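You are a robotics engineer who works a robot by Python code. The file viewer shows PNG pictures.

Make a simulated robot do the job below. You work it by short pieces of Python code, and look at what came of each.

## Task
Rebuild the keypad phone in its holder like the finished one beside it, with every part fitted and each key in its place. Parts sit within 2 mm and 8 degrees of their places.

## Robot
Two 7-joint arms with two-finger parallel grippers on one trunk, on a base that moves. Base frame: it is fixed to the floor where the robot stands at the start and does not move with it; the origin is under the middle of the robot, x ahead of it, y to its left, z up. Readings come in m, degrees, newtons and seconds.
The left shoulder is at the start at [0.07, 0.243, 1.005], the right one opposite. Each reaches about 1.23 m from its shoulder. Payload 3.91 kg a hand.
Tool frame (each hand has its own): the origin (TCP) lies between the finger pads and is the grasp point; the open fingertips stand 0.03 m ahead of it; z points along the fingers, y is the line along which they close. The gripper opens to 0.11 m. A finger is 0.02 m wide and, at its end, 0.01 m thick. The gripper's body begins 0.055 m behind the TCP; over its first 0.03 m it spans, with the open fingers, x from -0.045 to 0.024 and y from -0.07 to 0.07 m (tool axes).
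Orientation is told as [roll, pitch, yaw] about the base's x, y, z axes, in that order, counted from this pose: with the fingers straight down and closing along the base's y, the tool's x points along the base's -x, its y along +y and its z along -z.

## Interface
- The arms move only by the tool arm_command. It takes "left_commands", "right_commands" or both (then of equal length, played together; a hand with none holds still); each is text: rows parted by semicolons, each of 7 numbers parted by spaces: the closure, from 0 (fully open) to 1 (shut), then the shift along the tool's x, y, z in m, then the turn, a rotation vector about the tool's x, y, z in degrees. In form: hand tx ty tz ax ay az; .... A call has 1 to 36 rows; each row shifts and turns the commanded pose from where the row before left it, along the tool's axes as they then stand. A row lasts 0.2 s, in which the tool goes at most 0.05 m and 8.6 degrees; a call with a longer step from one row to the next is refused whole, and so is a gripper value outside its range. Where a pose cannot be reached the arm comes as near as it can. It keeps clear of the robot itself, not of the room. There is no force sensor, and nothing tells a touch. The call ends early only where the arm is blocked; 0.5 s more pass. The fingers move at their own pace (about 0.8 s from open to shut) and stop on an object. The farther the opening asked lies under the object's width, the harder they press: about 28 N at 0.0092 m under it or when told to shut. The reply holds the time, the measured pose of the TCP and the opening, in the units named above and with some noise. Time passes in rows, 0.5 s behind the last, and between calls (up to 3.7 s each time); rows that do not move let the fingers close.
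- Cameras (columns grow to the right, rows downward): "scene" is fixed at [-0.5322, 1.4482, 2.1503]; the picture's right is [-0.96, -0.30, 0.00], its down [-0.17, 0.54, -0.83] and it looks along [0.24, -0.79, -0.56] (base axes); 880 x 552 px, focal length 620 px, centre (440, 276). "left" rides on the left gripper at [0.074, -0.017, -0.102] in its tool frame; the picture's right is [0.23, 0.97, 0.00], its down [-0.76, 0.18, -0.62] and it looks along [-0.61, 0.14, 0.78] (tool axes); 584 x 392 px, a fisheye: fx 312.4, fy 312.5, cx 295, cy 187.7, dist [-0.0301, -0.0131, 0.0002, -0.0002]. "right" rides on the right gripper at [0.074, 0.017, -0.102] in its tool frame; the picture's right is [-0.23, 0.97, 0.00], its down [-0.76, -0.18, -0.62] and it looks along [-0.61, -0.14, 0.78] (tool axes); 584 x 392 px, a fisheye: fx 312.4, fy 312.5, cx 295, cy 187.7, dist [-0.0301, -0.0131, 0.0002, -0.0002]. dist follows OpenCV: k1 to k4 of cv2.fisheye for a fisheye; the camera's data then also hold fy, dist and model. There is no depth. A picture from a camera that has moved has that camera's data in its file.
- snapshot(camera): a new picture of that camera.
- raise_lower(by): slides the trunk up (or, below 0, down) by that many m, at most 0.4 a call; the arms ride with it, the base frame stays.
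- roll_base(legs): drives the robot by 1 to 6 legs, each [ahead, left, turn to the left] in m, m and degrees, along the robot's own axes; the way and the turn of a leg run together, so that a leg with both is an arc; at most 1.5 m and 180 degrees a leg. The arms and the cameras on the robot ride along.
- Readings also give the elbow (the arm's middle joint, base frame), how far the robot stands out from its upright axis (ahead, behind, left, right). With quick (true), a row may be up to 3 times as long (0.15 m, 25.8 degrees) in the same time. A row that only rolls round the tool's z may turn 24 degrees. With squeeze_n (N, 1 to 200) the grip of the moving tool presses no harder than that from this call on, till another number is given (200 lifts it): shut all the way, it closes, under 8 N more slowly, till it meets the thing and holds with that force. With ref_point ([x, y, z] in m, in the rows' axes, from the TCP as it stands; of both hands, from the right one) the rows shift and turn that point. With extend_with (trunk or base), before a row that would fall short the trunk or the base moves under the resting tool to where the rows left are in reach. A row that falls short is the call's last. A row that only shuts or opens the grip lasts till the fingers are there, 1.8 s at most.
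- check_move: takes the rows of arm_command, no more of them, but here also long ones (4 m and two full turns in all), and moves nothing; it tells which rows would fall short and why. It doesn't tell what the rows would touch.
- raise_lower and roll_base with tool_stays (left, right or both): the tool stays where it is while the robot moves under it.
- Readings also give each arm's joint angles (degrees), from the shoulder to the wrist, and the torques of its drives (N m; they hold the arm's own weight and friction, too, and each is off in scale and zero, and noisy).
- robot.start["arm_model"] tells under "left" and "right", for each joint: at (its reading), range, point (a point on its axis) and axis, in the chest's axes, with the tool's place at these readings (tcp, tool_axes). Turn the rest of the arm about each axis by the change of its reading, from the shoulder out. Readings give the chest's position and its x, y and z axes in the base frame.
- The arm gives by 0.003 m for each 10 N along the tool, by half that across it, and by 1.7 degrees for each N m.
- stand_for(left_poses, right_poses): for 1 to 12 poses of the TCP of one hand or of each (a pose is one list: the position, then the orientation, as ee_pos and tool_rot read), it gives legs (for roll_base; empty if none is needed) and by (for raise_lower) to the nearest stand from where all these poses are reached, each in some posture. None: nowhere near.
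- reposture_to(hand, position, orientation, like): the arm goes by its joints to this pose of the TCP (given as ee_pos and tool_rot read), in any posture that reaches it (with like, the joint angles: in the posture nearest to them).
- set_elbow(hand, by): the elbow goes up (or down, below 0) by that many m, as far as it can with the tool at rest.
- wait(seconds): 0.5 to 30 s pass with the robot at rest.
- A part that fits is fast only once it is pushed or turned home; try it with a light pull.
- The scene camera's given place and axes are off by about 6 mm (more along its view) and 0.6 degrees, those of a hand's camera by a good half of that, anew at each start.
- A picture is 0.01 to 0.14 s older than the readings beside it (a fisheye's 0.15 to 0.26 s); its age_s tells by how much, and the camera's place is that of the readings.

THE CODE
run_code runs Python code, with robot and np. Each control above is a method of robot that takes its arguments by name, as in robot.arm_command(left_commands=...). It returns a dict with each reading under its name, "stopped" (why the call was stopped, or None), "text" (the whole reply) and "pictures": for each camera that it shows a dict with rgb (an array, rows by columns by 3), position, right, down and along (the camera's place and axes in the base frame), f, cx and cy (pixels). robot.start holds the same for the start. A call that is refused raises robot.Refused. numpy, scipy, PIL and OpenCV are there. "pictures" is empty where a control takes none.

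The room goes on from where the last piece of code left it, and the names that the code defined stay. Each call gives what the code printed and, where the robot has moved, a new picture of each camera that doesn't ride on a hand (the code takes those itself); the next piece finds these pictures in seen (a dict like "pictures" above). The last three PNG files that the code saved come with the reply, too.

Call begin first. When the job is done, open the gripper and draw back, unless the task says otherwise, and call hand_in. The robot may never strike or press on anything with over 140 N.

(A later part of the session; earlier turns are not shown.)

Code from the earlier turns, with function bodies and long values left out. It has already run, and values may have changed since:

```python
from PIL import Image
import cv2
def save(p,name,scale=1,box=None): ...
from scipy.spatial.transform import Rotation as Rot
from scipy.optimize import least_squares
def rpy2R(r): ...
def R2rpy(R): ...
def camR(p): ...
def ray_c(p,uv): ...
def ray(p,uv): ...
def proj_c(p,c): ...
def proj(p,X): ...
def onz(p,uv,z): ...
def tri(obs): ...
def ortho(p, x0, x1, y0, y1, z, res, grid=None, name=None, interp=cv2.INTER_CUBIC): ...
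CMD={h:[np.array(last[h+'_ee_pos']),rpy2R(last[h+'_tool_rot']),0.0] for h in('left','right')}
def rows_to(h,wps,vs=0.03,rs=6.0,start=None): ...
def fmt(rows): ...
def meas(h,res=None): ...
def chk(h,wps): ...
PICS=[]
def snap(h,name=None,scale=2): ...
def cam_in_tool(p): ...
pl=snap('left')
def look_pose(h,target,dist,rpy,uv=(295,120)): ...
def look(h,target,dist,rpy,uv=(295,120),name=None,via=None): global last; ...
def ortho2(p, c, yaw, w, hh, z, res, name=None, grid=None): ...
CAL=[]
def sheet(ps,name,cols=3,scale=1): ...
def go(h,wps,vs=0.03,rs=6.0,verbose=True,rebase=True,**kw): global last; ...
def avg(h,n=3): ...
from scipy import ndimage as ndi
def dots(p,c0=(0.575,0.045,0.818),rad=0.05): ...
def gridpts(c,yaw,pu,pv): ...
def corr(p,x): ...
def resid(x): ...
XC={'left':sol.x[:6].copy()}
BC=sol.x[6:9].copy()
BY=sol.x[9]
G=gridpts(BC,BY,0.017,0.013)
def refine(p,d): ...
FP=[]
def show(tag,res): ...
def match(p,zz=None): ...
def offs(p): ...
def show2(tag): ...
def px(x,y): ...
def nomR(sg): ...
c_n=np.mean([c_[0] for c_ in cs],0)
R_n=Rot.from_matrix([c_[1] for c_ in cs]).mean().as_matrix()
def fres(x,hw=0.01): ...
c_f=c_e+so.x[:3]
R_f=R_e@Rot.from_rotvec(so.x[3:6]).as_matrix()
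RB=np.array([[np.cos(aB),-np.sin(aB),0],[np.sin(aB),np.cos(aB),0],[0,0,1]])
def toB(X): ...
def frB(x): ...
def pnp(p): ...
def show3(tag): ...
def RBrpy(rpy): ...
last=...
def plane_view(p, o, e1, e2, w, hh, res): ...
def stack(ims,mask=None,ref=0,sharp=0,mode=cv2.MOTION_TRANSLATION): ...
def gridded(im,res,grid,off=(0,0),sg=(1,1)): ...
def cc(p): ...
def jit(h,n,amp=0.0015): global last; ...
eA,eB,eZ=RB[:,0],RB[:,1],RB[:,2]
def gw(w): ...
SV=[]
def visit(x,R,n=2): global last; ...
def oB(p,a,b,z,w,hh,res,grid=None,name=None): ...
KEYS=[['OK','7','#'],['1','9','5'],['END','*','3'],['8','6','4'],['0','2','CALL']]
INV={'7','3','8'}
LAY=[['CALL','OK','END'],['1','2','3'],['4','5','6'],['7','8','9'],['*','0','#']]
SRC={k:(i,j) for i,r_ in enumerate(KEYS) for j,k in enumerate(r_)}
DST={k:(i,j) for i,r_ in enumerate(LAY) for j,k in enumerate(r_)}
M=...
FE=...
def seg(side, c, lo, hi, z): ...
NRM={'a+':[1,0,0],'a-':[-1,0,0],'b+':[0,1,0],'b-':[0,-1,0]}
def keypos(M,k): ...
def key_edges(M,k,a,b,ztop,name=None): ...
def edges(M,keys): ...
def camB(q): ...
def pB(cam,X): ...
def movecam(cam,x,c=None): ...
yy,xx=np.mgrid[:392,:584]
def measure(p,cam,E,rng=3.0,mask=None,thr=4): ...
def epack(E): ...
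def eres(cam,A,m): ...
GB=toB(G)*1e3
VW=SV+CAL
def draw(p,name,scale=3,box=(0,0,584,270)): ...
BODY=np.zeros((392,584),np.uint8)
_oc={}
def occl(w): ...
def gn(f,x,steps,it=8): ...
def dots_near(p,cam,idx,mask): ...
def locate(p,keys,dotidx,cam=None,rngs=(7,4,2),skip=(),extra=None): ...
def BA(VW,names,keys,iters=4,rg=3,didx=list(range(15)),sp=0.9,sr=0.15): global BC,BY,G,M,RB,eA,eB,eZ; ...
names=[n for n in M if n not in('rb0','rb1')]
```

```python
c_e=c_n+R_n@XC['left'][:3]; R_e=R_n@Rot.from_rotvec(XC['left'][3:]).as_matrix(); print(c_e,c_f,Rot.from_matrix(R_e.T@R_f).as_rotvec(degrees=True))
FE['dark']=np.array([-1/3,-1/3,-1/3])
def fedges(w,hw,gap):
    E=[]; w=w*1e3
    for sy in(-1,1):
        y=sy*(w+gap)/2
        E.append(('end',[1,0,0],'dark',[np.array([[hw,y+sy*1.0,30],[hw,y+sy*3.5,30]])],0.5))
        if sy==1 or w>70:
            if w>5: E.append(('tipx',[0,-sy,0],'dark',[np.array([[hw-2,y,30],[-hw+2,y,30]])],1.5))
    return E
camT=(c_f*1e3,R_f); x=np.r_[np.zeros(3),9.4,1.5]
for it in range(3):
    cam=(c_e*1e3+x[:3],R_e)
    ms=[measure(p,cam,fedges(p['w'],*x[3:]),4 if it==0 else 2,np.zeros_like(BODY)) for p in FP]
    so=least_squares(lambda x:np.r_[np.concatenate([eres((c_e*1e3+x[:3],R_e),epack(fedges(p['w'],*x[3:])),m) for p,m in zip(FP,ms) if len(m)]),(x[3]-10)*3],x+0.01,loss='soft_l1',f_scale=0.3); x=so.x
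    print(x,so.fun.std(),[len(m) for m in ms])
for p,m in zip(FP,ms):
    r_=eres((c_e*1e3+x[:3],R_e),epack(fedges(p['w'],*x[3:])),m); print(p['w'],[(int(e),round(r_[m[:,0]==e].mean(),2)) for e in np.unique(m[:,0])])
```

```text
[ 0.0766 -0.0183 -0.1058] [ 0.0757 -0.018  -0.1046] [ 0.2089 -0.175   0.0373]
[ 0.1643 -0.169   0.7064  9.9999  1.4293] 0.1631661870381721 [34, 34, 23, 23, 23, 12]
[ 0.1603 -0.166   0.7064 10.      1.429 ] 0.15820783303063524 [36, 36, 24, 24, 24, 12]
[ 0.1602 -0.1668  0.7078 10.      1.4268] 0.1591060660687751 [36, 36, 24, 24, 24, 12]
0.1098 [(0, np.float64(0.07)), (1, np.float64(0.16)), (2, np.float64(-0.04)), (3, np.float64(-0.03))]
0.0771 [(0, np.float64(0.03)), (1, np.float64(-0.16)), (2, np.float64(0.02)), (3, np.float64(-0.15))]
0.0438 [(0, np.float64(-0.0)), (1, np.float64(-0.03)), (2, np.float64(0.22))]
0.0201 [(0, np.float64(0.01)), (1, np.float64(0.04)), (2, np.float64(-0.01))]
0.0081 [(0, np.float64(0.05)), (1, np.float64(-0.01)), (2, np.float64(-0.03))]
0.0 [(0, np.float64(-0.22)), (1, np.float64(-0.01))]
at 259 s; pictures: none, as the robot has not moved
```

```python
c_f=c_e+x[:3]*1e-3; R_f=R_e; _oc.clear(); CF=c_f*1e3
def RBrpy(rpy): return rpy2R([rpy[0],rpy[1],rpy[2]+BY])
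R90=RBrpy([0,0,90]); R270=RBrpy([0,0,270]); R180=RBrpy([0,0,180]); R00=RBrpy([0,0,0])
ST=dict(keys=list(SRC),dots=list(range(15)),n=0,skip=(),extra=[])
def tool(cam):
    Rt=cam[1]@R_f.T; return cam[0]+Rt@(np.array([0,0,30.])-CF),Rt
def mv(tip,R=None,g=None,vs=0.03,rs=8,via=(),**kw):
    # tip: fingertip centre in board mm
    wps=[]; Rp=CMD['left'][1]; p0=CMD['left'][0].copy()
    for t_,R_ in list(via)+[(tip,R)]:
        Rp=Rp if R_ is None else R_
        wps.append((None if t_ is None else frB(np.array(t_)*1e-3)-Rp[:,2]*0.03,Rp,g))
    R_0=CMD['left'][1].copy()
    go('left',wps,vs=vs,rs=rs,rebase=False,verbose=False,**kw)
    d=np.linalg.norm(CMD['left'][0]-p0); an=Rot.from_matrix(R_0.T@CMD['left'][1]).magnitude()
    if d>0.04 or an>0.3: ST['n']=0
    elif d>0.004: ST['n']=min(ST['n'],2)
def ctip(): return toB(CMD['left'][0]+CMD['left'][1][:,2]*0.03)*1e3
def see(sync=True,n=1,pr=True,tag='',mask=None):
    global last
    last=robot.wait(seconds=0.5); p=avg('left',n); p['w']=last['left_width']
    if mask is not None: p['mask']=mask
    cam=locate(p,ST['keys'],ST['dots'],skip=ST['skip'],extra=ST['extra']); t,Rt=tool(cam); p['tip']=t; p['Rt']=Rt; l_=p['loc']; ct=ctip()
    Cv=np.linalg.inv(l_['H']); Jt=np.stack([(tool(movecam(cam,np.eye(6)[k]*0.01))[0]-t)/0.01 for k in range(6)],1); p['sd']=np.sqrt(np.diag(Jt@Cv@Jt.T))
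    dr=Rot.from_matrix(RB@Rt@CMD['left'][1].T).as_rotvec()
    good=l_['n']>60 and l_['mad']<0.35 and np.abs(l_['x'][:3]).max()<4
    if pr or not good: print(tag,'tip',t.round(2),'cmd',ct.round(2),'drot',np.degrees(dr).round(2),'w %.1f'%(p['w']*1e3),'n',l_['n'],l_['nd'],'mad %.2f'%l_['mad'],'sd',p['sd'].round(2),'' if good else 'POOR FIT %s'%l_['x'].round(1))
    if not good: raise RuntimeError('poor camera fit')
    if sync:
        k=max(1/(ST['n']+1.2),0.2); ST['n']+=1; R2=Rot.from_rotvec(dr*k*0.6).as_matrix()@CMD['left'][1]; t2=ct+k*(t-ct)
        CMD['left'][1]=R2; CMD['left'][0]=frB(t2*1e-3)-R2[:,2]*0.03
    return p
CMD['left'][:2]=meas('left')
mv([60,0,30],R90,1.0,via=[([80,-100,60],None),([60,-50,60],R180),([60,0,60],R90)])
for z in(15,8,5,4,3):
    mv([60,0,z],R90); p=see()
for z in(2.5,2,1.5,1,0.5,0,-0.5,-1,-1.5,-2):
    mv([60,0,z],R90); p=see(sync=False); print('    tq',last['left_joint torques'])
    if p['tip'][2]-z>1.5: break
save(p,'a.png',2)
mv([60,0,10],R90); p=see()
```

```text
tip [61.68  0.18 16.27] cmd [60. -0. 15.] drot [ 0.18 -0.01 -0.39] w 0.0 n 199 15 mad 0.17 sd [0.04 0.06 0.11] 
 tip [60.9  -0.62  9.78] cmd [60. -0.  8.] drot [ 0.14 -0.05 -0.39] w 0.0 n 199 15 mad 0.19 sd [0.03 0.06 0.1 ] 
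 tip [60.44 -0.21  4.72] cmd [60. -0.  5.] drot [-0.01 -0.02 -0.06] w 0.0 n 201 15 mad 0.20 sd [0.03 0.05 0.09] 
 tip [60.91  0.22  3.54] cmd [60. -0.  4.] drot [-0.01 -0.08 -0.09] w 0.0 n 201 15 mad 0.20 sd [0.03 0.05 0.09] 
 tip [60.65 -0.    2.08] cmd [60. -0.  3.] drot [-0.08 -0.03 -0.05] w 0.0 n 202 15 mad 0.20 sd [0.03 0.05 0.09] 
 tip [61.16 -1.11  1.88] cmd [60.  -0.   2.5] drot [-0.05 -0.1  -0.08] w 0.0 n 205 15 mad 0.22 sd [0.03 0.05 0.09] 
    tq [43.74, 0.83, 16.87, 2.67, -0.18, 0.12, 0.22]
 tip [60.9  -1.42  1.49] cmd [60. -0.  2.] drot [-0.01 -0.08 -0.1 ] w 0.0 n 204 15 mad 0.21 sd [0.03 0.05 0.09] 
    tq [44.89, 0.98, 17.07, 2.2, -0.21, 0.05, 0.19]
 tip [60.92 -1.43  1.5 ] cmd [60.  -0.   1.5] drot [-0.01 -0.09 -0.1 ] w 0.0 n 204 15 mad 0.20 sd [0.03 0.05 0.09] 
    tq [43.88, 1.49, 17.96, 2.33, -0.22, 0.18, 0.15]
 tip [60.76 -0.84  0.94] cmd [60. -0.  1.] drot [-0.08 -0.08 -0.08] w 0.0 n 203 15 mad 0.19 sd [0.03 0.05 0.09] 
    tq [42.07, 1.89, 15.59, 2.81, -0.32, 0.37, 0.15]
 tip [60.75 -0.82  0.93] cmd [60.  -0.   0.5] drot [-0.1  -0.06 -0.07] w 0.0 n 203 15 mad 0.18 sd [0.03 0.05 0.09] 
    tq [43.4, 2.17, 15.79, 1.87, -0.27, 0.38, 0.11]
 tip [60.77 -0.85  0.91] cmd [60. -0.  0.] drot [-0.03 -0.14 -0.06] w 0.0 n 204 15 mad 0.18 sd [0.03 0.05 0.09] 
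    tq [41.25, 0.68, 15.47, 3.1, -0.14, 0.1, 0.26]
 tip [60.64 -0.74  0.71] cmd [60.  -0.  -0.5] drot [-0.14 -0.03 -0.08] w 0.0 n 202 15 mad 0.18 sd [0.03 0.05 0.09] 
    tq [41.84, 2.38, 15.22, 3.04, -0.08, 0.47, 0.28]
 tip [60.62 -0.7   0.64] cmd [60. -0. -1.] drot [-0.24  0.05 -0.08] w 0.0 n 203 15 mad 0.20 sd [0.03 0.05 0.09] 
    tq [40.6, 3.5, 13.39, 0.8, -0.46, 0.67, 0.18]
 tip [60.21  0.92  9.42] cmd [60. -0. 10.] drot [-0.17  0.17  0.01] w 0.0 n 195 15 mad 0.20 sd [0.04 0.06 0.1 ]
at 278 s; pictures: scene, a.png
```

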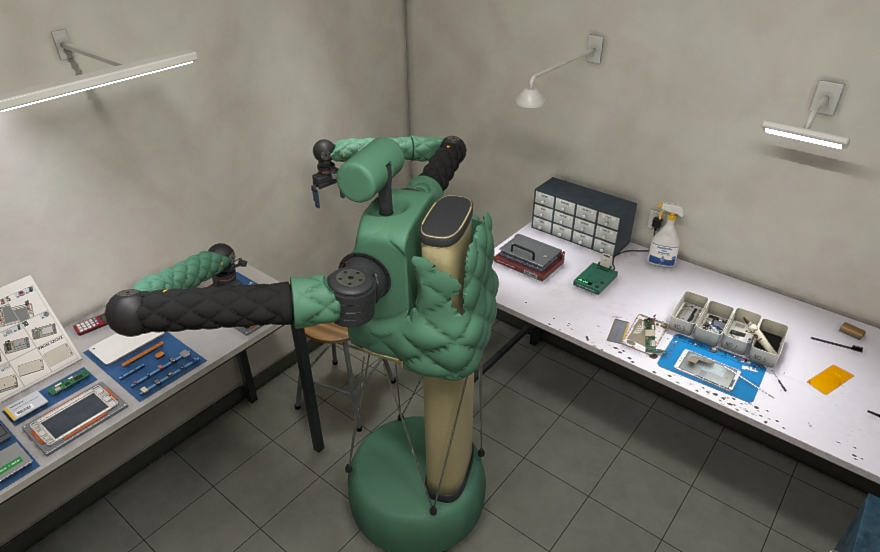

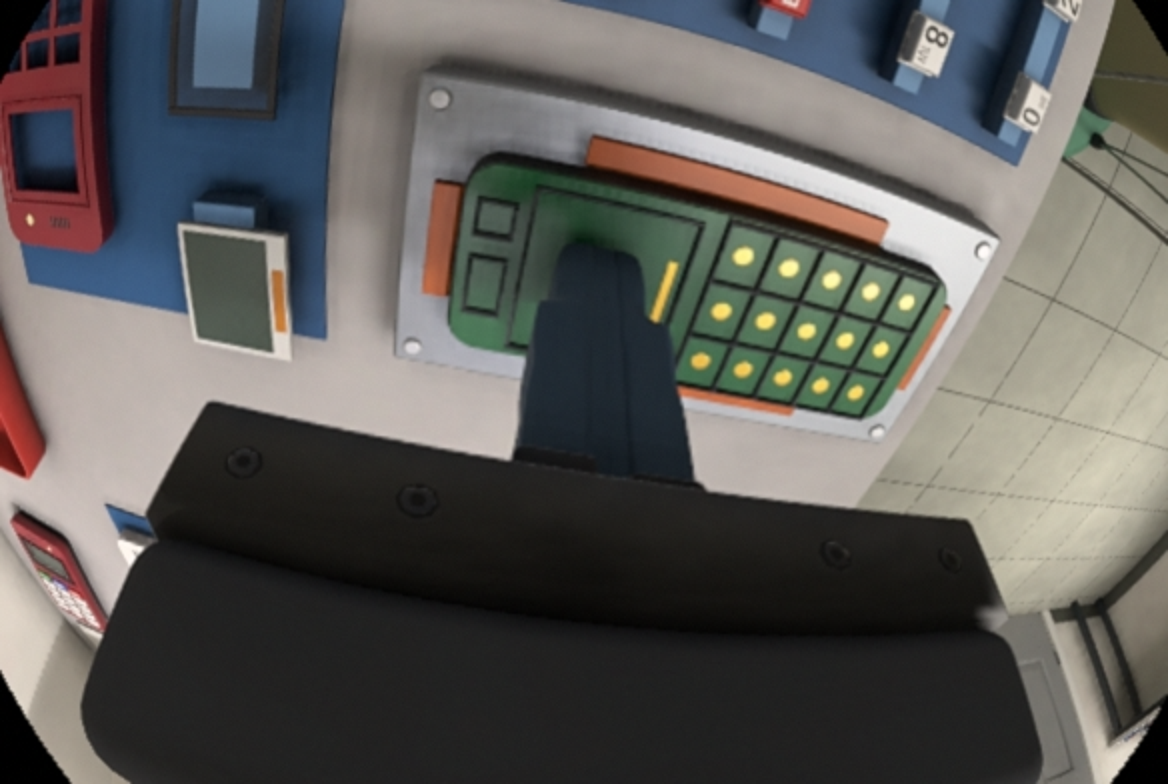

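```python
CF=c_f*1e3+np.array([-0.6,0,-0.9])
CMD['left'][0]=CMD['left'][0]+[0,0,-0.0009]
def servo(tip,R=None,tol=(0.4,0.4,0.3),nmax=10,pr=False,tag='',mask=None):
    tip=np.array(tip,float)
    for i in range(nmax):
        d=tip-ctip()
        if i>0 and np.linalg.norm(d)<0.7:   # too small to stir the arm: go by a short detour upward
            mv(tip,R,via=[(tip+[0,0,1.2],R)])
        else: mv(tip,R,vs=0.005)
        p=see(pr=pr,mask=mask)
        if np.all(abs(p['tip']-tip)<np.array(tol)): break
    print(tag,'servo',i+1,'err',(p['tip']-tip).round(2),'mean err',(ctip()-tip).round(2),'mad %.2f'%p['loc']['mad'],p['loc']['n'])
    return p
def grip(g,sq=None,n=1):
    global last
    kw={} if sq is None else dict(squeeze_n=sq)
    last=robot.arm_command(left_commands=';'.join(['%.5f 0 0 0 0 0 0'%g]*n),**kw); CMD['left'][2]=g
    if last['stopped']: print('STOPPED',last['stopped'])
    return last['left_width']
def crop(p,box=(255,85,355,185),s=6): return cv2.resize(p['rgb'][box[1]:box[3],box[0]:box[2]],None,fx=s,fy=s,interpolation=cv2.INTER_CUBIC)
k='5'; a,b=keypos(M,k)
mv([a,b,14],R90,gw(0.017),via=[([60,0,20],None),([a,b,20],None)]); see()
mv([a,b,2],R90); see(); mv([a,b,-2],R90); see()
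p1=servo([a,b,-6.0],R90,pr=True)
sheet([crop(p1)],'a.png',1)
```

```text
tip [  71.48 -164.33   15.68] cmd [  73.   -161.17   14.  ] drot [-0.12  0.07 -0.02] w 17.0 n 421 0 mad 0.14 sd [0.05 0.05 0.09] 
 tip [  73.13 -160.91    0.76] cmd [  73.   -161.17    2.  ] drot [-0.12  0.01 -0.04] w 17.0 n 410 0 mad 0.14 sd [0.04 0.05 0.08] 
 tip [  73.84 -160.62   -2.39] cmd [  73.   -161.17   -2.  ] drot [-0.14  0.04 -0.01] w 17.0 n 411 0 mad 0.15 sd [0.04 0.05 0.08] 
 tip [  74.33 -160.38   -6.77] cmd [  73.   -161.17   -6.  ] drot [-0.07 -0.01 -0.02] w 17.0 n 403 0 mad 0.17 sd [0.03 0.05 0.08] 
 tip [  74.33 -160.34   -6.83] cmd [  73.   -161.17   -6.  ] drot [-0.07 -0.01 -0.01] w 17.0 n 405 0 mad 0.17 sd [0.03 0.05 0.08] 
 tip [  73.87 -161.02   -6.6 ] cmd [  73.   -161.17   -6.  ] drot [-0.09 -0.03 -0.04] w 17.0 n 399 0 mad 0.16 sd [0.03 0.05 0.08] 
 tip [  73.67 -161.3    -7.06] cmd [  73.   -161.17   -6.  ] drot [-0.1  -0.01 -0.03] w 17.0 n 393 0 mad 0.15 sd [0.03 0.05 0.08] 
 tip [  73.57 -161.01   -6.38] cmd [  73.   -161.17   -6.  ] drot [-0.08 -0.01 -0.02] w 17.0 n 400 0 mad 0.16 sd [0.03 0.05 0.08] 
 tip [  73.21 -160.2    -5.67] cmd [  73.   -161.17   -6.  ] drot [-0.06 -0.01 -0.03] w 17.0 n 398 0 mad 0.16 sd [0.03 0.05 0.08] 
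 tip [  73.61 -160.88   -5.81] cmd [  73.   -161.17   -6.  ] drot [-0.09 -0.02 -0.04] w 17.0 n 399 0 mad 0.15 sd [0.03 0.05 0.08] 
 tip [  72.54 -160.88   -5.88] cmd [  73.   -161.17   -6.  ] drot [-0.13  0.02 -0.03] w 17.0 n 388 0 mad 0.15 sd [0.04 0.05 0.08] 
 tip [  72.91 -160.81   -6.8 ] cmd [  73.   -161.17   -6.  ] drot [ 0.11 -0.43 -0.04] w 17.0 n 399 0 mad 0.15 sd [0.03 0.05 0.08] 
 tip [  73.77 -160.27   -5.93] cmd [  73.   -161.17   -6.  ] drot [ 0.13 -0.42 -0.02] w 17.0 n 398 0 mad 0.16 sd [0.03 0.05 0.08] 
 servo 10 err [0.77 0.89 0.07] mean err [0.15 0.18 0.01] mad 0.16 398
at 295 s; pictures: scene, a.png
```

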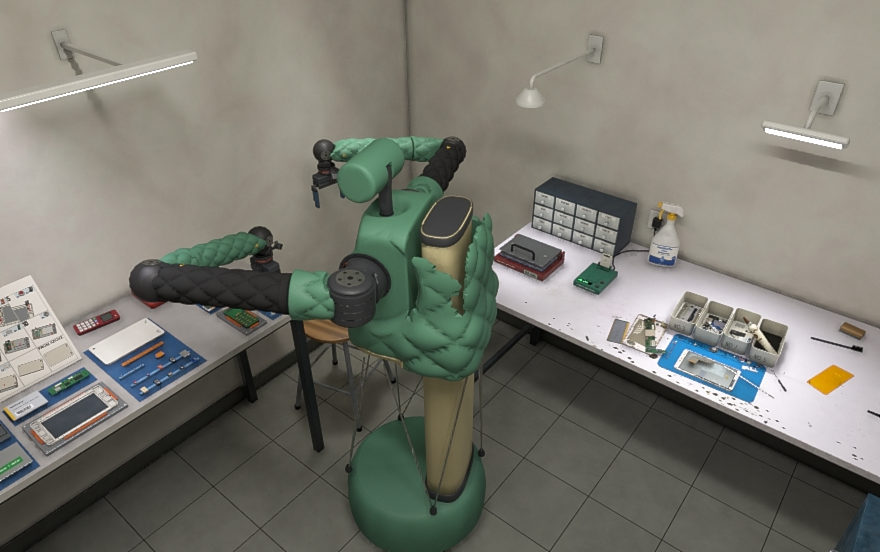

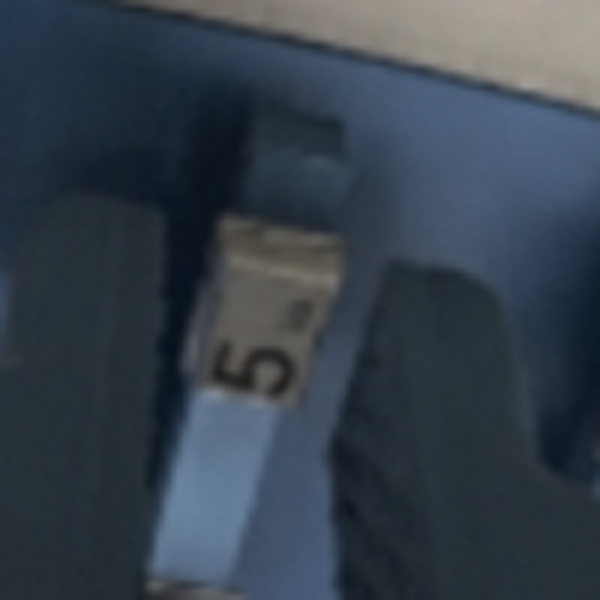

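```python
print(grip(1.0,5)); ST['keys'].remove(k)
p2=see()
mv([a,b,-2],R90,vs=0.002); p3=see()
mv([a,b,14],R90,vs=0.01); p4=see()
sheet([crop(p,s=5) for p in(p2,p3,p4)],'a.png')
```

```text
0.0087
 tip [  74.01 -160.52   -6.25] cmd [  73.16 -160.99   -5.99] drot [ 0.31 -0.16  0.01] w 8.7 n 360 0 mad 0.15 sd [0.04 0.05 0.08] 
 tip [  73.95 -161.02   -1.84] cmd [  73.   -161.17   -2.  ] drot [ 0.25 -0.18 -0.  ] w 8.7 n 373 0 mad 0.13 sd [0.04 0.05 0.08] 
 tip [  73.31 -161.71   14.25] cmd [  73.   -161.17   14.  ] drot [ 0.23 -0.15  0.01] w 8.7 n 422 0 mad 0.13 sd [0.05 0.05 0.09]
at 300 s; pictures: scene, a.png
```

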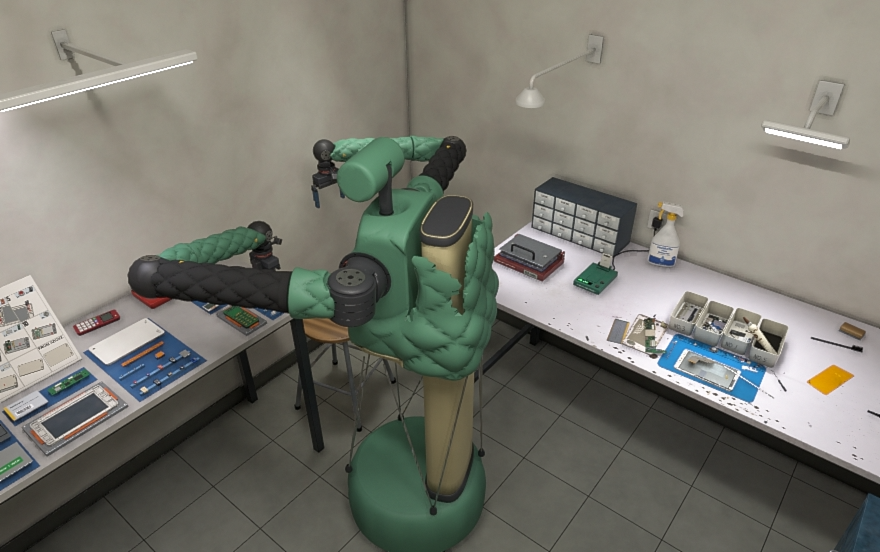

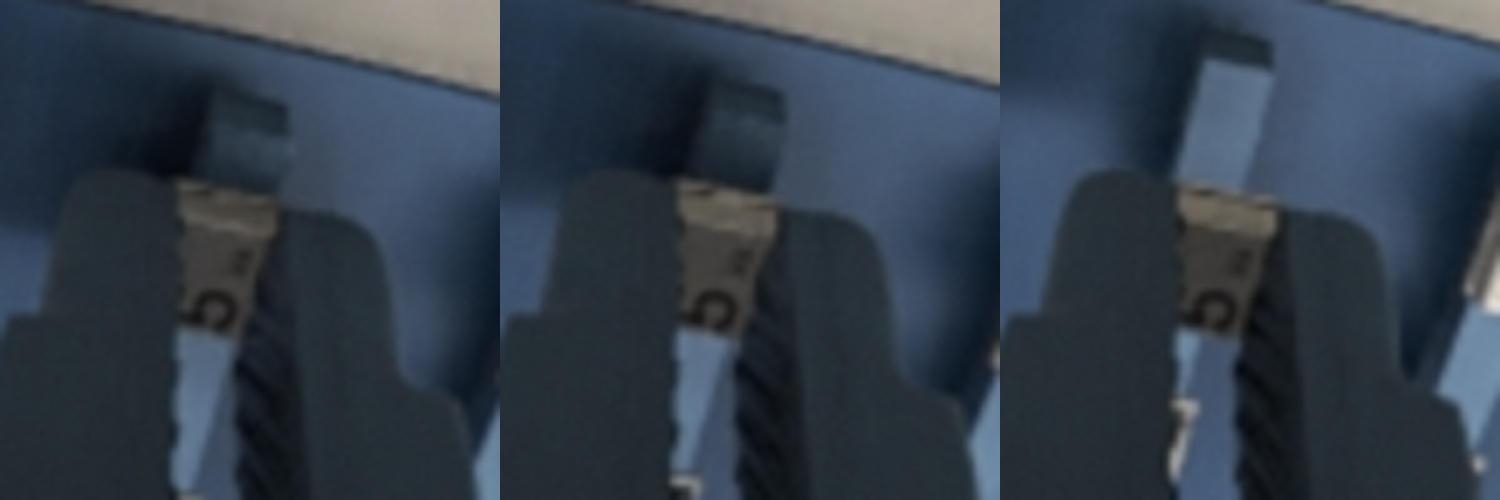

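```python
KH=M['kz']-M['rz']
def camtool():
    # camera in the tip frame (origin at fingertip centre, tool axes), mm
    return (CF-np.array([0,0,30.]),R_f)
def inhand(p,k,K):
    f=k if k in('OK','CALL') else 'key'; x0,zt=K[0],K[2]
    Ef=[('f',[1,0,0],f,[np.array([[x0+M['fhb'],-2,zt+KH],[x0+M['fhb'],2.5,zt+KH]])],0.5)]
    Eb=[('b',[-1,0,0],f,[np.array([[x0-M['khb'],0,zt],[x0-M['khb'],3,zt]])],0.5)]
    out=[]
    for E in(Ef,Eb):
        m=measure(p,camtool(),E,3,np.zeros_like(BODY),thr=2)
        if len(m)==0: out.append(np.nan); continue
        A=epack(E); r0=eres(camtool(),A,m); r1=eres(camtool(),A+np.array([0.1,0,0]),m); out.append(np.median(-r0/(r1-r0)*0.1))
    return np.round(out,2)
def keyK(p,k):
    a,b=keypos(M,k); K=(np.array([a,b,M['kz']])-p['tip'])@p['Rt']; K[1]=0; return K
K=keyK(p2,k); print(K,[inhand(p,k,K) for p in(p2,p3,p4)])
def pocket(k):
    i,j=DST[k]; return np.array([13.*(2-i),17.*(1-j)])
RT90=RB.T@R90
def tip_for(k,K,h): return np.r_[pocket(k),-0.15+KH+h]-RT90@K
ST['dots']=[i for i in range(15) if i!=7]
t=tip_for(k,K,10); mv(t,R90,via=[([a,b,22],None),([t[0],t[1],22],None)]); see()
mv(tip_for(k,K,6)); see()
p5=servo(tip_for(k,K,3.6),R90,tol=(0.3,0.3,0.4),pr=True); print(inhand(p5,k,K))
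save(p5,'a.png',5,(200,50,420,210))
```

```text
[ 0.6274  0.     -2.8835] [array([ 0.4 , -0.28]), array([ 0.44, -0.4 ]), array([ 0.51, -0.12])]
 tip [ 0.22  2.83 11.46] cmd [-0.    0.63 12.35] drot [ 0.2  -0.2   0.09] w 8.7 n 145 8 mad 0.29 sd [0.03 0.04 0.08] 
 tip [ 0.14 -0.38  9.44] cmd [-0.    0.63  8.35] drot [ 0.05 -0.05  0.  ] w 8.7 n 149 8 mad 0.29 sd [0.03 0.04 0.08] 
 tip [-0.06 -0.59  6.13] cmd [-0.    0.63  5.95] drot [-0.    0.39  0.06] w 8.7 n 150 8 mad 0.31 sd [0.03 0.04 0.08] 
 tip [-0.86 -0.15  5.9 ] cmd [-0.    0.63  5.95] drot [0.11 0.34 0.04] w 8.7 n 149 8 mad 0.33 sd [0.02 0.04 0.08] 
 tip [-0.35  0.21  5.65] cmd [-0.    0.63  5.95] drot [0.12 0.32 0.08] w 8.7 n 148 8 mad 0.31 sd [0.02 0.04 0.08] 
 tip [ 0.72 -0.51  6.88] cmd [-0.    0.63  5.95] drot [0.06 0.39 0.06] w 8.7 n 151 8 mad 0.30 sd [0.03 0.04 0.08] 
 tip [0.33 0.33 5.34] cmd [-0.    0.63  5.95] drot [ 0.29 -0.08  0.08] w 8.7 n 148 8 mad 0.29 sd [0.02 0.04 0.08] 
 tip [-0.59 -0.6   5.47] cmd [-0.    0.63  5.95] drot [ 0.28 -0.08  0.02] w 8.7 n 150 8 mad 0.31 sd [0.02 0.04 0.08] 
 tip [0.12 0.61 5.75] cmd [-0.    0.63  5.95] drot [-0.15 -0.12  0.03] w 8.7 n 148 8 mad 0.31 sd [0.02 0.04 0.08] 
 servo 7 err [ 0.12 -0.02 -0.2 ] mean err [ 0.02 -0.   -0.04] mad 0.31 148
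[ 0.53 -0.53]
at 311 s; pictures: scene, a.png
```

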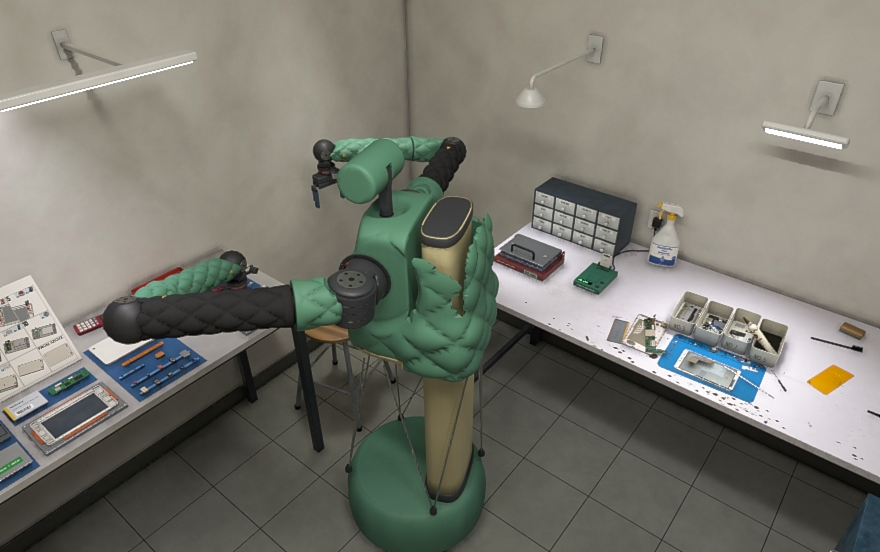

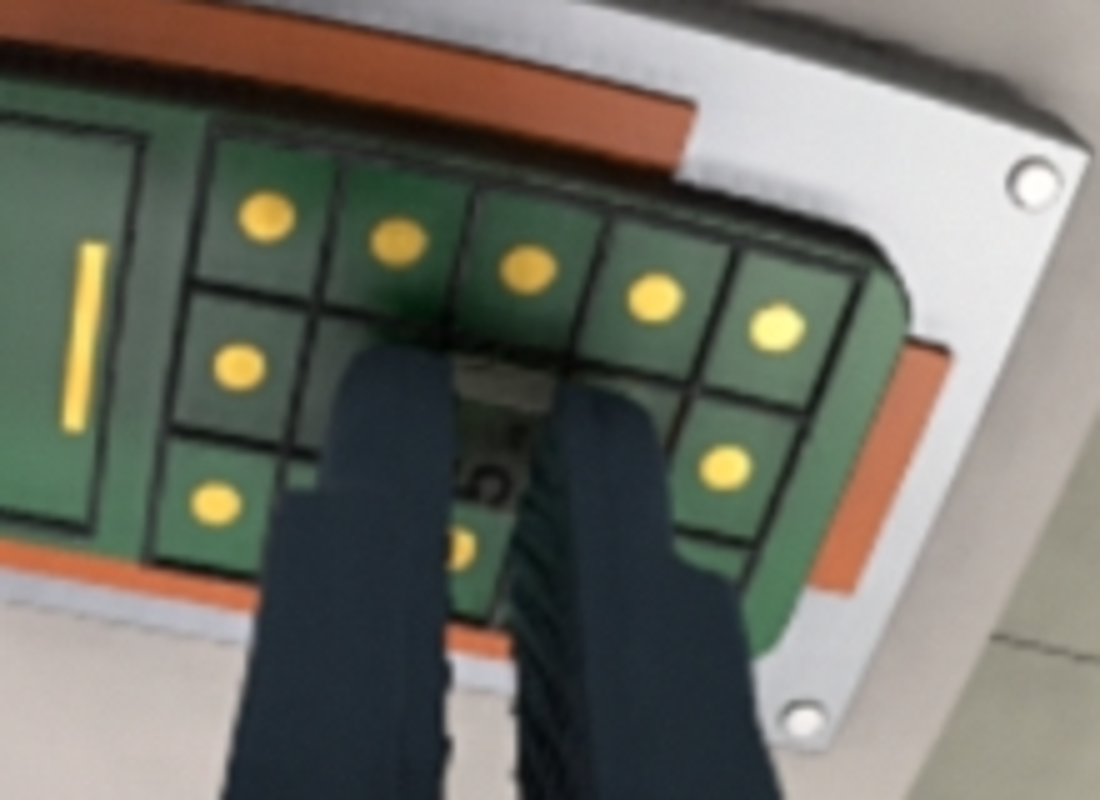

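```python
print(grip(gw(0.014))); p6=see()
mv([0,0,14],R90,vs=0.004); mv([0,40,14],R90); p7=see()
def fitkey(p,k,a,b,zt=None):
    zt=-0.15+KH if zt is None else zt
    f={'OK':'OK','CALL':'lum'}.get(k,'kb' if k!='END' else 'END'); x=np.zeros(3)
    def E_(x):
        E=key_edges(M,k,0,0,zt); c,s_=np.cos(np.radians(x[2])),np.sin(np.radians(x[2])); Rz=np.array([[c,-s_,0],[s_,c,0],[0,0,1]])
        return [(n,sd,f,[c_@Rz.T+[a+x[0],b+x[1],0] for c_ in cs[:1]],st) for n,sd,_,cs,st in E]
    for rg in(3,2):
        m=measure(p,p['cam'],E_(x),rg)
        so=least_squares(lambda x:eres(p['cam'],epack(E_(x)),m),x+0.01,loss='cauchy',f_scale=0.5); x=so.x
    return x,so.fun
FE['kb']=np.array([.5,0,.5]); FE['lum']=np.array([.3,.5,.2]); FE['END']=np.array([1,-.5,0])
def oc(p,a,b,z,w,hh,res,grid=None,name=None):
    nv=int(round(hh/res)); nu=int(round(w/res)); X=np.zeros((nv,nu,3)); X[...,2]=z
    X[...,0]=a-((np.arange(nv)-(nv-1)/2)*res)[:,None]; X[...,1]=b-((np.arange(nu)-(nu-1)/2)*res)[None]
    uv=pB(p['cam'],X).astype(np.float32); im=cv2.remap(p['rgb'],uv[...,0],uv[...,1],cv2.INTER_CUBIC)
    if grid: im=gridded(im,res*1e-3,grid*1e-3,(b*1e-3,a*1e-3),(-1,1))
    if name: Image.fromarray(im).save(name)
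    return im
x,r_=fitkey(p7,k,0,0); print(x,r_.round(1))
sheet([oc(p7,0,0,5.25,40,40,0.06,5),oc(p7,0,0,0.8,40,40,0.06,5)],'a.png',2); draw(p7,'b.png')
```

```text
0.0136
 tip [-0.2   0.4   5.61] cmd [0.02 0.62 5.91] drot [-0.08 -0.07  0.03] w 13.6 n 148 8 mad 0.30 sd [0.02 0.04 0.08] 
 tip [ 0.18 38.06 14.11] cmd [ 0. 40. 14.] drot [-0.11 -0.05  0.06] w 13.6 n 109 14 mad 0.28 sd [0.03 0.04 0.1 ] 
[0.075  0.35   0.0748] [1.4 1.4 1.4 1.3 0.6 0.6 0.2 0.2 0.2 0.3 0.2 0.3 0.3 0.3 0.1 0.2 0.3 0.2 0.3 0.3 0.2 0.1]
at 315 s; pictures: scene, a.png, b.png
```

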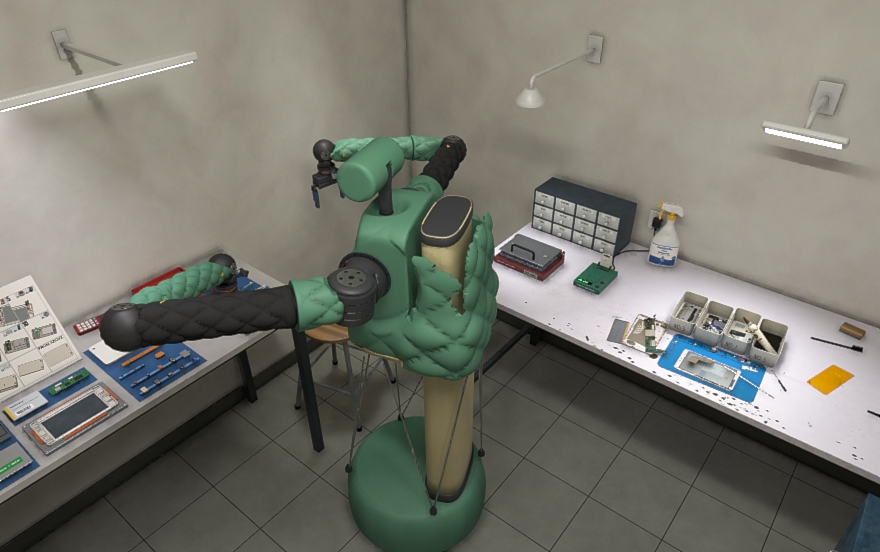

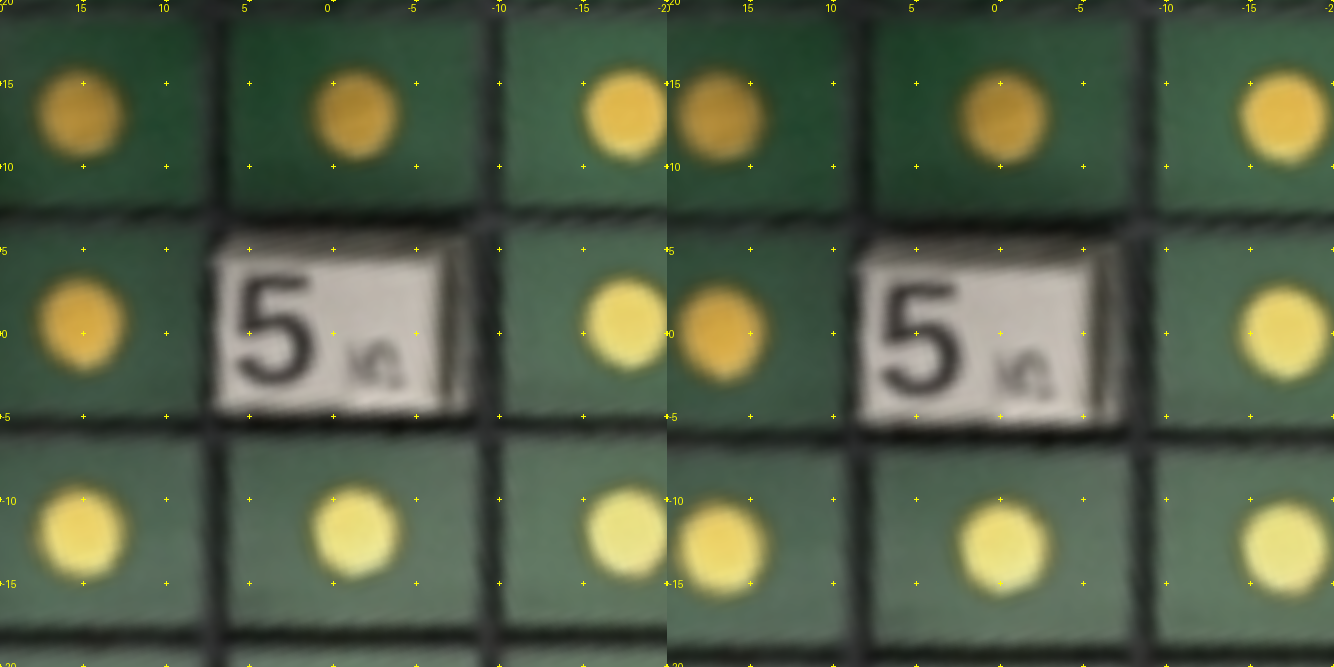

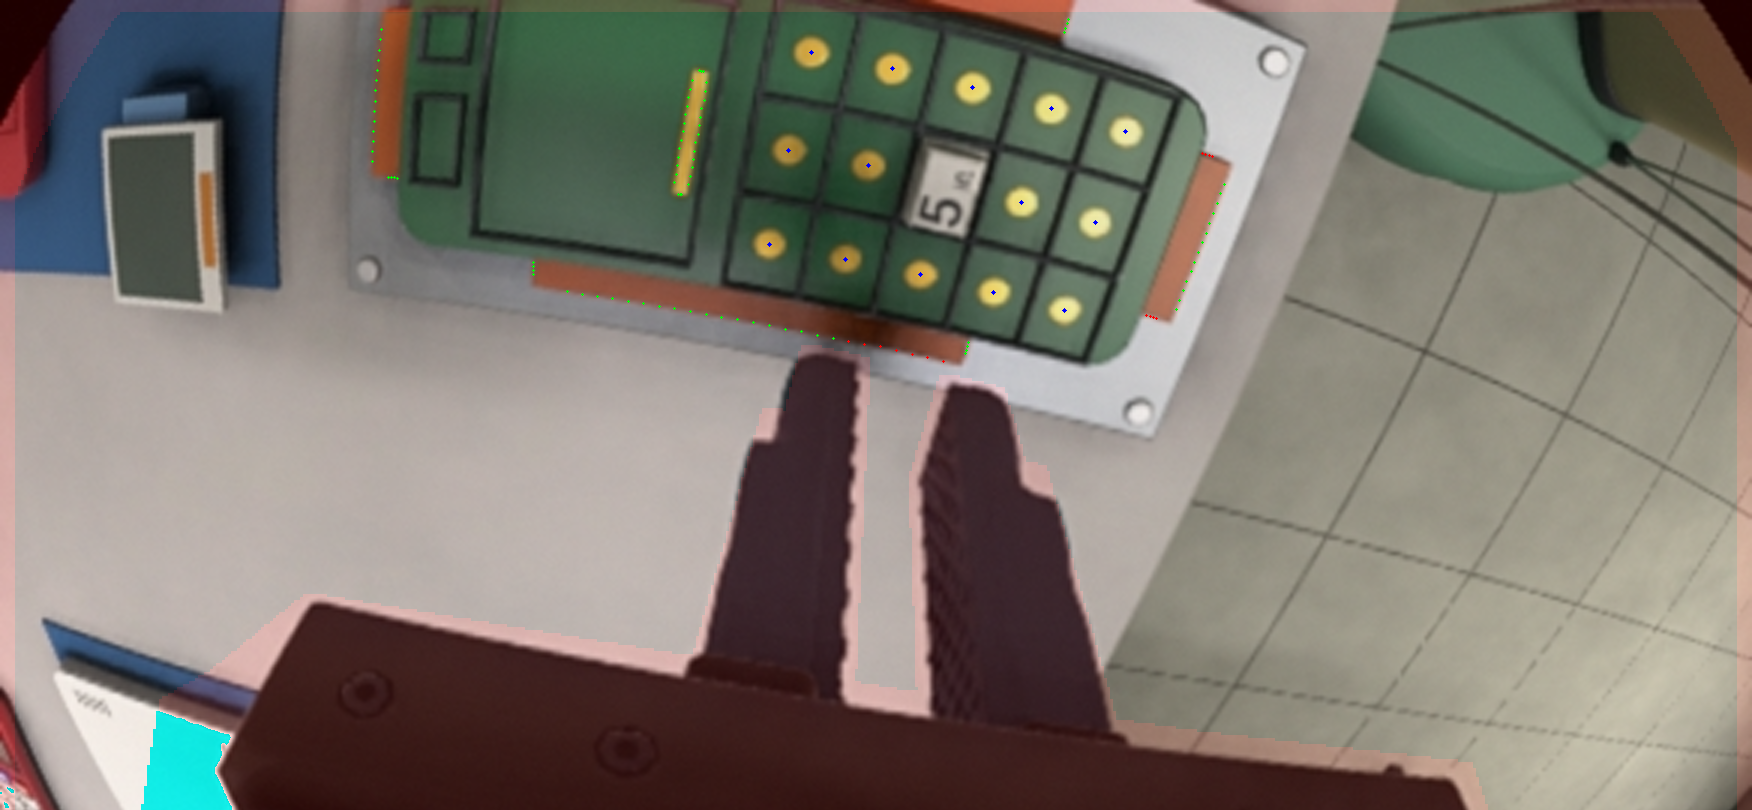

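```python
for p in [q for q in PICS if 'tip' in q and abs(q['tip'][1])<45][::3]+[p7]:
    q=dict(p); cam=locate(q,ST['keys'],[]); t,_=tool(cam); t0,_=tool(p['cam'])
    print(p['id'],t0.round(1),(t-t0).round(2),q['loc']['n'],round(q['loc']['mad'],2))
l_=p5['loc']; r_=eres(p5['cam'],epack(l_['E']),l_['m'])
for e in np.unique(l_['m'][:,0]).astype(int):
    E=l_['E'][e]; s_=l_['m'][:,0]==e; print(E[0],E[1],E[3][0].mean(0).round(0),int(l_['m'][s_,1][0]),s_.sum(),r_[s_].mean().round(2),r_[s_].std().round(2))
```

```text
86 [61.7 -0.4 15.4] [-0.06 -0.08  0.03] 199 0.12
89 [60.9 -0.4  2.6] [-0.12 -0.07 -0.03] 201 0.13
92 [60.9 -2.   0.6] [-0.11 -0.06  0.03] 205 0.13
95 [60.8 -1.4  0. ] [0.02 0.06 0.28] 203 0.11
98 [60.6 -1.3 -0.3] [-0.04  0.01  0.42] 201 0.11
117 [ 0.1 -0.4  9.4] [-0.14  0.12  0.21] 149 0.12
120 [-0.3  0.2  5.6] [-0.12  0.14  0.23] 148 0.13
123 [-0.6 -0.6  5.5] [-0.13  0.12  0.23] 148 0.11
126 [ 0.2 38.1 14.1] [-0.03  0.32  0.11] 109 0.09
126 [ 0.2 38.1 14.1] [-0.03  0.32  0.11] 109 0.09
key0 a- [-46. -85.  -3.] 0 3 0.65 0.08
key0 b+ [-41. -78.  -3.] 2 5 0.31 0.05
m1 a- [ -58. -124.  -19.] 0 5 0.4 0.04
m1 b+ [-24. -65. -19.] 0 5 0.19 0.08
m2 a- [ 138. -108.  -19.] 1 1 -0.49 0.0
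cl b+ [26. 35. -5.] 0 17 0.57 0.06
cl a+ [69. 31. -5.] 0 4 -0.36 0.06
cl b+ [-44.  16.  -5.] 0 4 0.42 0.01
cl b+ [100.  16.  -5.] 0 4 0.39 0.04
gold b+ [42. 11.  0.] 0 3 -0.28 0.01
cl b- [ 26. -35.  -5.] 1 25 -0.35 0.07
cl a- [-13. -31.  -5.] 0 4 0.42 0.05
cl a+ [ 69. -31.  -5.] 0 4 -0.25 0.04
cl b- [-44. -16.  -5.] 1 4 0.22 0.08
cl b- [100. -16.  -5.] 1 3 0.15 0.11
gold b- [ 42. -11.   0.] 0 3 0.34 0.03
cl a- [-48.   0.  -5.] 0 14 0.27 0.05
cl a+ [104.   0.  -5.] 0 14 0.06 0.04
gold a- [41.  0.  0.] 0 13 0.23 0.14
gold a+ [44.  0.  0.] 0 13 0.17 0.1
at 315 s; pictures: none, as the robot has not moved
```

```python
PLACED={'5':(0,0)}
def see(sync=True,n=1,pr=True,tag='',mask=None):
    global last
    last=robot.wait(seconds=0.5); p=avg('left',n); p['w']=last['left_width']
    if mask is not None: p['mask']=mask
    cam=locate(p,ST['keys'],ST['dots'],skip=ST['skip'],extra=ST['extra']); t,Rt=tool(cam); p['tip']=t; p['Rt']=Rt; l_=p['loc']; ct=ctip()
    Cv=np.linalg.inv(l_['H']); Jt=np.stack([(tool(movecam(cam,np.eye(6)[k]*0.01))[0]-t)/0.01 for k in range(6)],1); p['sd']=np.sqrt(np.diag(Jt@Cv@Jt.T))
    dr=Rot.from_matrix(RB@Rt@CMD['left'][1].T).as_rotvec()
    good=l_['n']>50 and l_['mad']<0.5 and np.abs(l_['x'][:3]).max()<4 and p['sd'].max()<0.4
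    if pr or not good: print(tag,'tip',t.round(2),'cmd',ct.round(2),'drot',np.degrees(dr).round(2),'w %.1f'%(p['w']*1e3),'n',l_['n'],l_['nd'],'mad %.2f'%l_['mad'],'sd',p['sd'].round(2),'' if good else 'POOR FIT %s'%l_['x'].round(1))
    if not good: raise RuntimeError('poor camera fit')
    if sync:
        k=max(1/(ST['n']+1.1),0.25); ST['n']+=1; R2=Rot.from_rotvec(dr*k*0.5).as_matrix()@CMD['left'][1]; t2=ct+k*(t-ct)
        CMD['left'][1]=R2; CMD['left'][0]=frB(t2*1e-3)-R2[:,2]*0.03
    return p
def yawnow(): 
    R=RB.T@CMD['left'][1]; return (np.degrees(np.arctan2(-R[1,0],-R[0,0]))+45)%360-45
def travel(tip,yaw,g=None,z=24):
    c=ctip(); y0=yawnow(); z=max(z,tip[2]); n=max(1,int(np.ceil(abs(yaw-y0)/100)))
    via=[([c[0],c[1],max(z,c[2])],None)] if c[2]<z-0.5 else []
    for i in range(1,n+1):
        f=i/n; via.append(([c[0]+(tip[0]-c[0])*f,c[1]+(tip[1]-c[1])*f,z],RBrpy([0,0,y0+(yaw-y0)*f])))
    mv(tip,RBrpy([0,0,yaw]),g,via=via)
def pick(k,depth,boff=0):
    # boff: where the finger centre should stand from the key, along b, once it is in the phone
    inv=k in INV; yaw=270 if inv else 90; R=RBrpy([0,0,yaw]); a,b=keypos(M,k); b2=b+(-boff if inv else boff)
    travel([a,b2,12],yaw,gw(0.017)); see(pr=False)
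    mv([a,b2,2],R,vs=0.01); see(pr=False); mv([a,b2,-1.5],R,vs=0.005); see(pr=False)
    p1=servo([a,b2,M['kz']-depth],R,tol=(0.8,0.8,0.35),tag='pick '+k)
    w=grip(1.0,5); ST['keys'].remove(k); p2=see(pr=False); K=keyK(p2,k)
    c=ctip(); mv([c[0],c[1],-2],R,vs=0.002); mv([c[0],c[1],12],R,vs=0.01); p3=see(pr=False)
    i2,i3=inhand(p2,k,K),inhand(p3,k,K); print(' w',w,p3['w'],'K',K.round(2),'in hand',i2,i3)
    HELD.update(k=k,K=K,ps=[p1,p2,p3])
    assert 0.0075<p3['w']<0.0100,'grip width'
    return K
HELD={}
def place(h,tol=(0.35,0.35,0.45)):
    k,K=HELD['k'],HELD['K']; i,j=DST[k]; ST['dots']=[d for d in ST['dots'] if d!=3*i+j]
    travel(tip_for(k,K,11),90); see(pr=False)
    mv(tip_for(k,K,6.5),R90,vs=0.005); see(pr=False); mv(tip_for(k,K,5),R90,vs=0.005); see(pr=False)
    if h<2: servo(tip_for(k,K,3.0),R90,tol=(0.5,0.5,1),tag='over')
    p5=servo(tip_for(k,K,h),R90,tol=tol,tag='place '+k,nmax=14); print(' in hand',inhand(p5,k,K))
    grip(gw(0.0135)); p6=see(pr=False); print(' released at',(p6['tip']-tip_for(k,K,h)).round(2))
    c=ctip(); mv([c[0],c[1],14],R90,vs=0.004); a,b=pocket(k); mv([a,b+38,14],R90); p7=see(pr=False)
    x,r_=fitkey(p7,k,a,b); print(' key',k,'at',x.round(2)); PLACED[k]=x
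    HELD['ps']+=[p5,p7]
    return np.hstack([crop(HELD['ps'][2],s=4),crop(p5,s=4),oc(p7,a,b,5.25,40,40,0.1,5)])
out=[]
for k in('OK','0'):
    pick(k,2.6); out.append(place(1.2))
sheet(out,'a.png',1)
```

```text
pick OK servo 2 err [0.07 0.   0.12] mean err [0.02 0.   0.03] mad 0.21 520
 w 0.0094 0.0094 K [-0.2   0.   -2.53] in hand [0.46 0.36] [0.12 0.37]
over servo 1 err [ 0.27 -0.11  0.63] mean err [ 0.07 -0.03  0.16] mad 0.25 150
place OK servo 3 err [-0.13 -0.23  0.09] mean err [-0.03 -0.06  0.02] mad 0.26 155
 in hand [1.14 0.27]
 released at [-0.32 -0.51 -0.24]
 key OK at [-0.41  0.18  0.73]
pick 0 servo 4 err [0.7  0.05 0.13] mean err [0.17 0.01 0.03] mad 0.16 430
 w 0.0091 0.0091 K [ 0.15  0.   -1.91] in hand [ 0.33 -0.73] [0.44  nan]
over servo 2 err [-0.1  -0.23  0.  ] mean err [-0.02 -0.06  0.  ] mad 0.24 134
place 0 servo 1 err [ 0.04 -0.31 -0.09] mean err [ 0.01 -0.08 -0.02] mad 0.24 132
 in hand [ 0.26 -0.73]
 released at [-0.15 -0.55 -0.27]
 key 0 at [-0.15  0.41 -0.39]
at 362 s; pictures: scene, a.png
```

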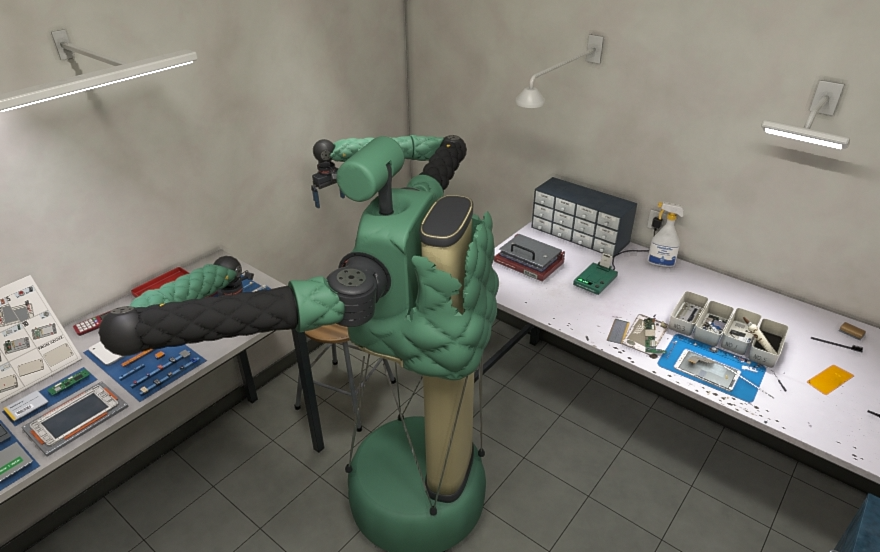

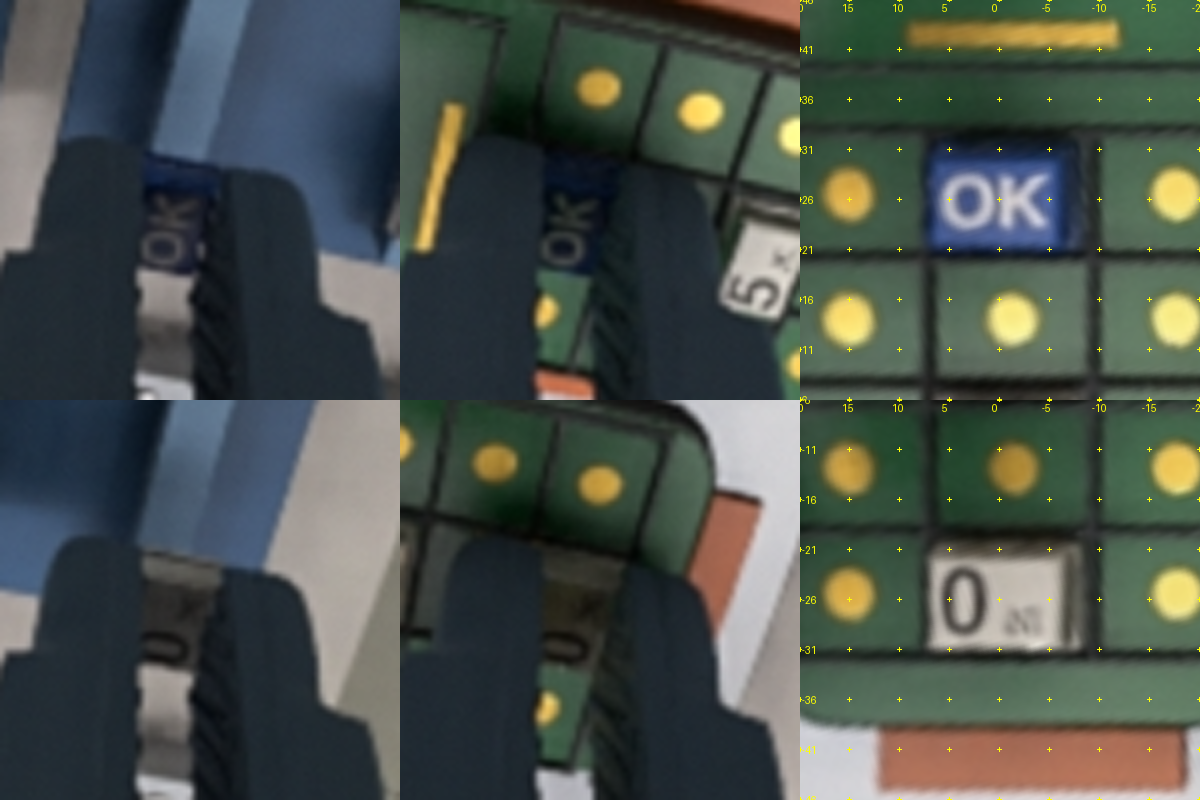

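```python
out=[]
for k in('END','4','6'):
    pick(k,2.6,1.8*np.sign(pocket(k)[1])); out.append(place(1.2))
    assert np.abs(PLACED[k][:2]).max()<1.0
sheet(out,'a.png',1)
```

```text
pick END servo 10 err [ 0.45 -0.03  0.67] mean err [ 0.11 -0.01  0.17] mad 0.15 445
 w 0.0086 0.0086 K [-1.14  0.   -2.7 ] in hand [-0.25  0.8 ] [-1.53 -1.65]
over servo 1 err [-0.1  -0.32  0.54] mean err [-0.02 -0.08  0.14] mad 0.25 163
place END servo 8 err [0.03 0.11 0.04] mean err [0.01 0.03 0.01] mad 0.22 163
 in hand [-0.23 -0.86]
 released at [ 0.05 -0.    0.28]
 key END at [-0.09  0.12 -0.07]
pick 4 servo 2 err [ 0.57 -0.07 -0.25] mean err [ 0.14 -0.02 -0.06] mad 0.14 375
 w 0.0087 0.0086 K [ 1.01  0.   -2.79] in hand [ 0.36 -0.82] [ 0.45 -0.55]
over servo 8 err [0.2  0.18 0.36] mean err [0.05 0.04 0.09] mad 0.31 128
place 4 servo 1 err [-0.06 -0.07 -0.21] mean err [-0.01 -0.02 -0.05] mad 0.32 128
 in hand [-1. nan]
 released at [ 0.53  0.29 -0.39]
 key 4 at [-0.09  0.03 -0.13]
pick 6 servo 4 err [ 0.75  0.72 -0.06] mean err [ 0.19  0.18 -0.01] mad 0.13 447
 w 0.009 0.009 K [-1.57  0.   -2.79] in hand [-0.   -0.91] [ 0.26 -0.84]
over servo 3 err [-0.2  -0.01  0.96] mean err [-0.05 -0.    0.24] mad 0.20 179
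place 6 servo 1 err [-0.07 -0.09 -0.09] mean err [-0.02 -0.02 -0.02] mad 0.17 182
 in hand [-0.1  -0.98]
 released at [ 0.48  0.27 -0.31]
 key 6 at [-0.24  0.13  0.09]
at 456 s; pictures: scene, a.png
```

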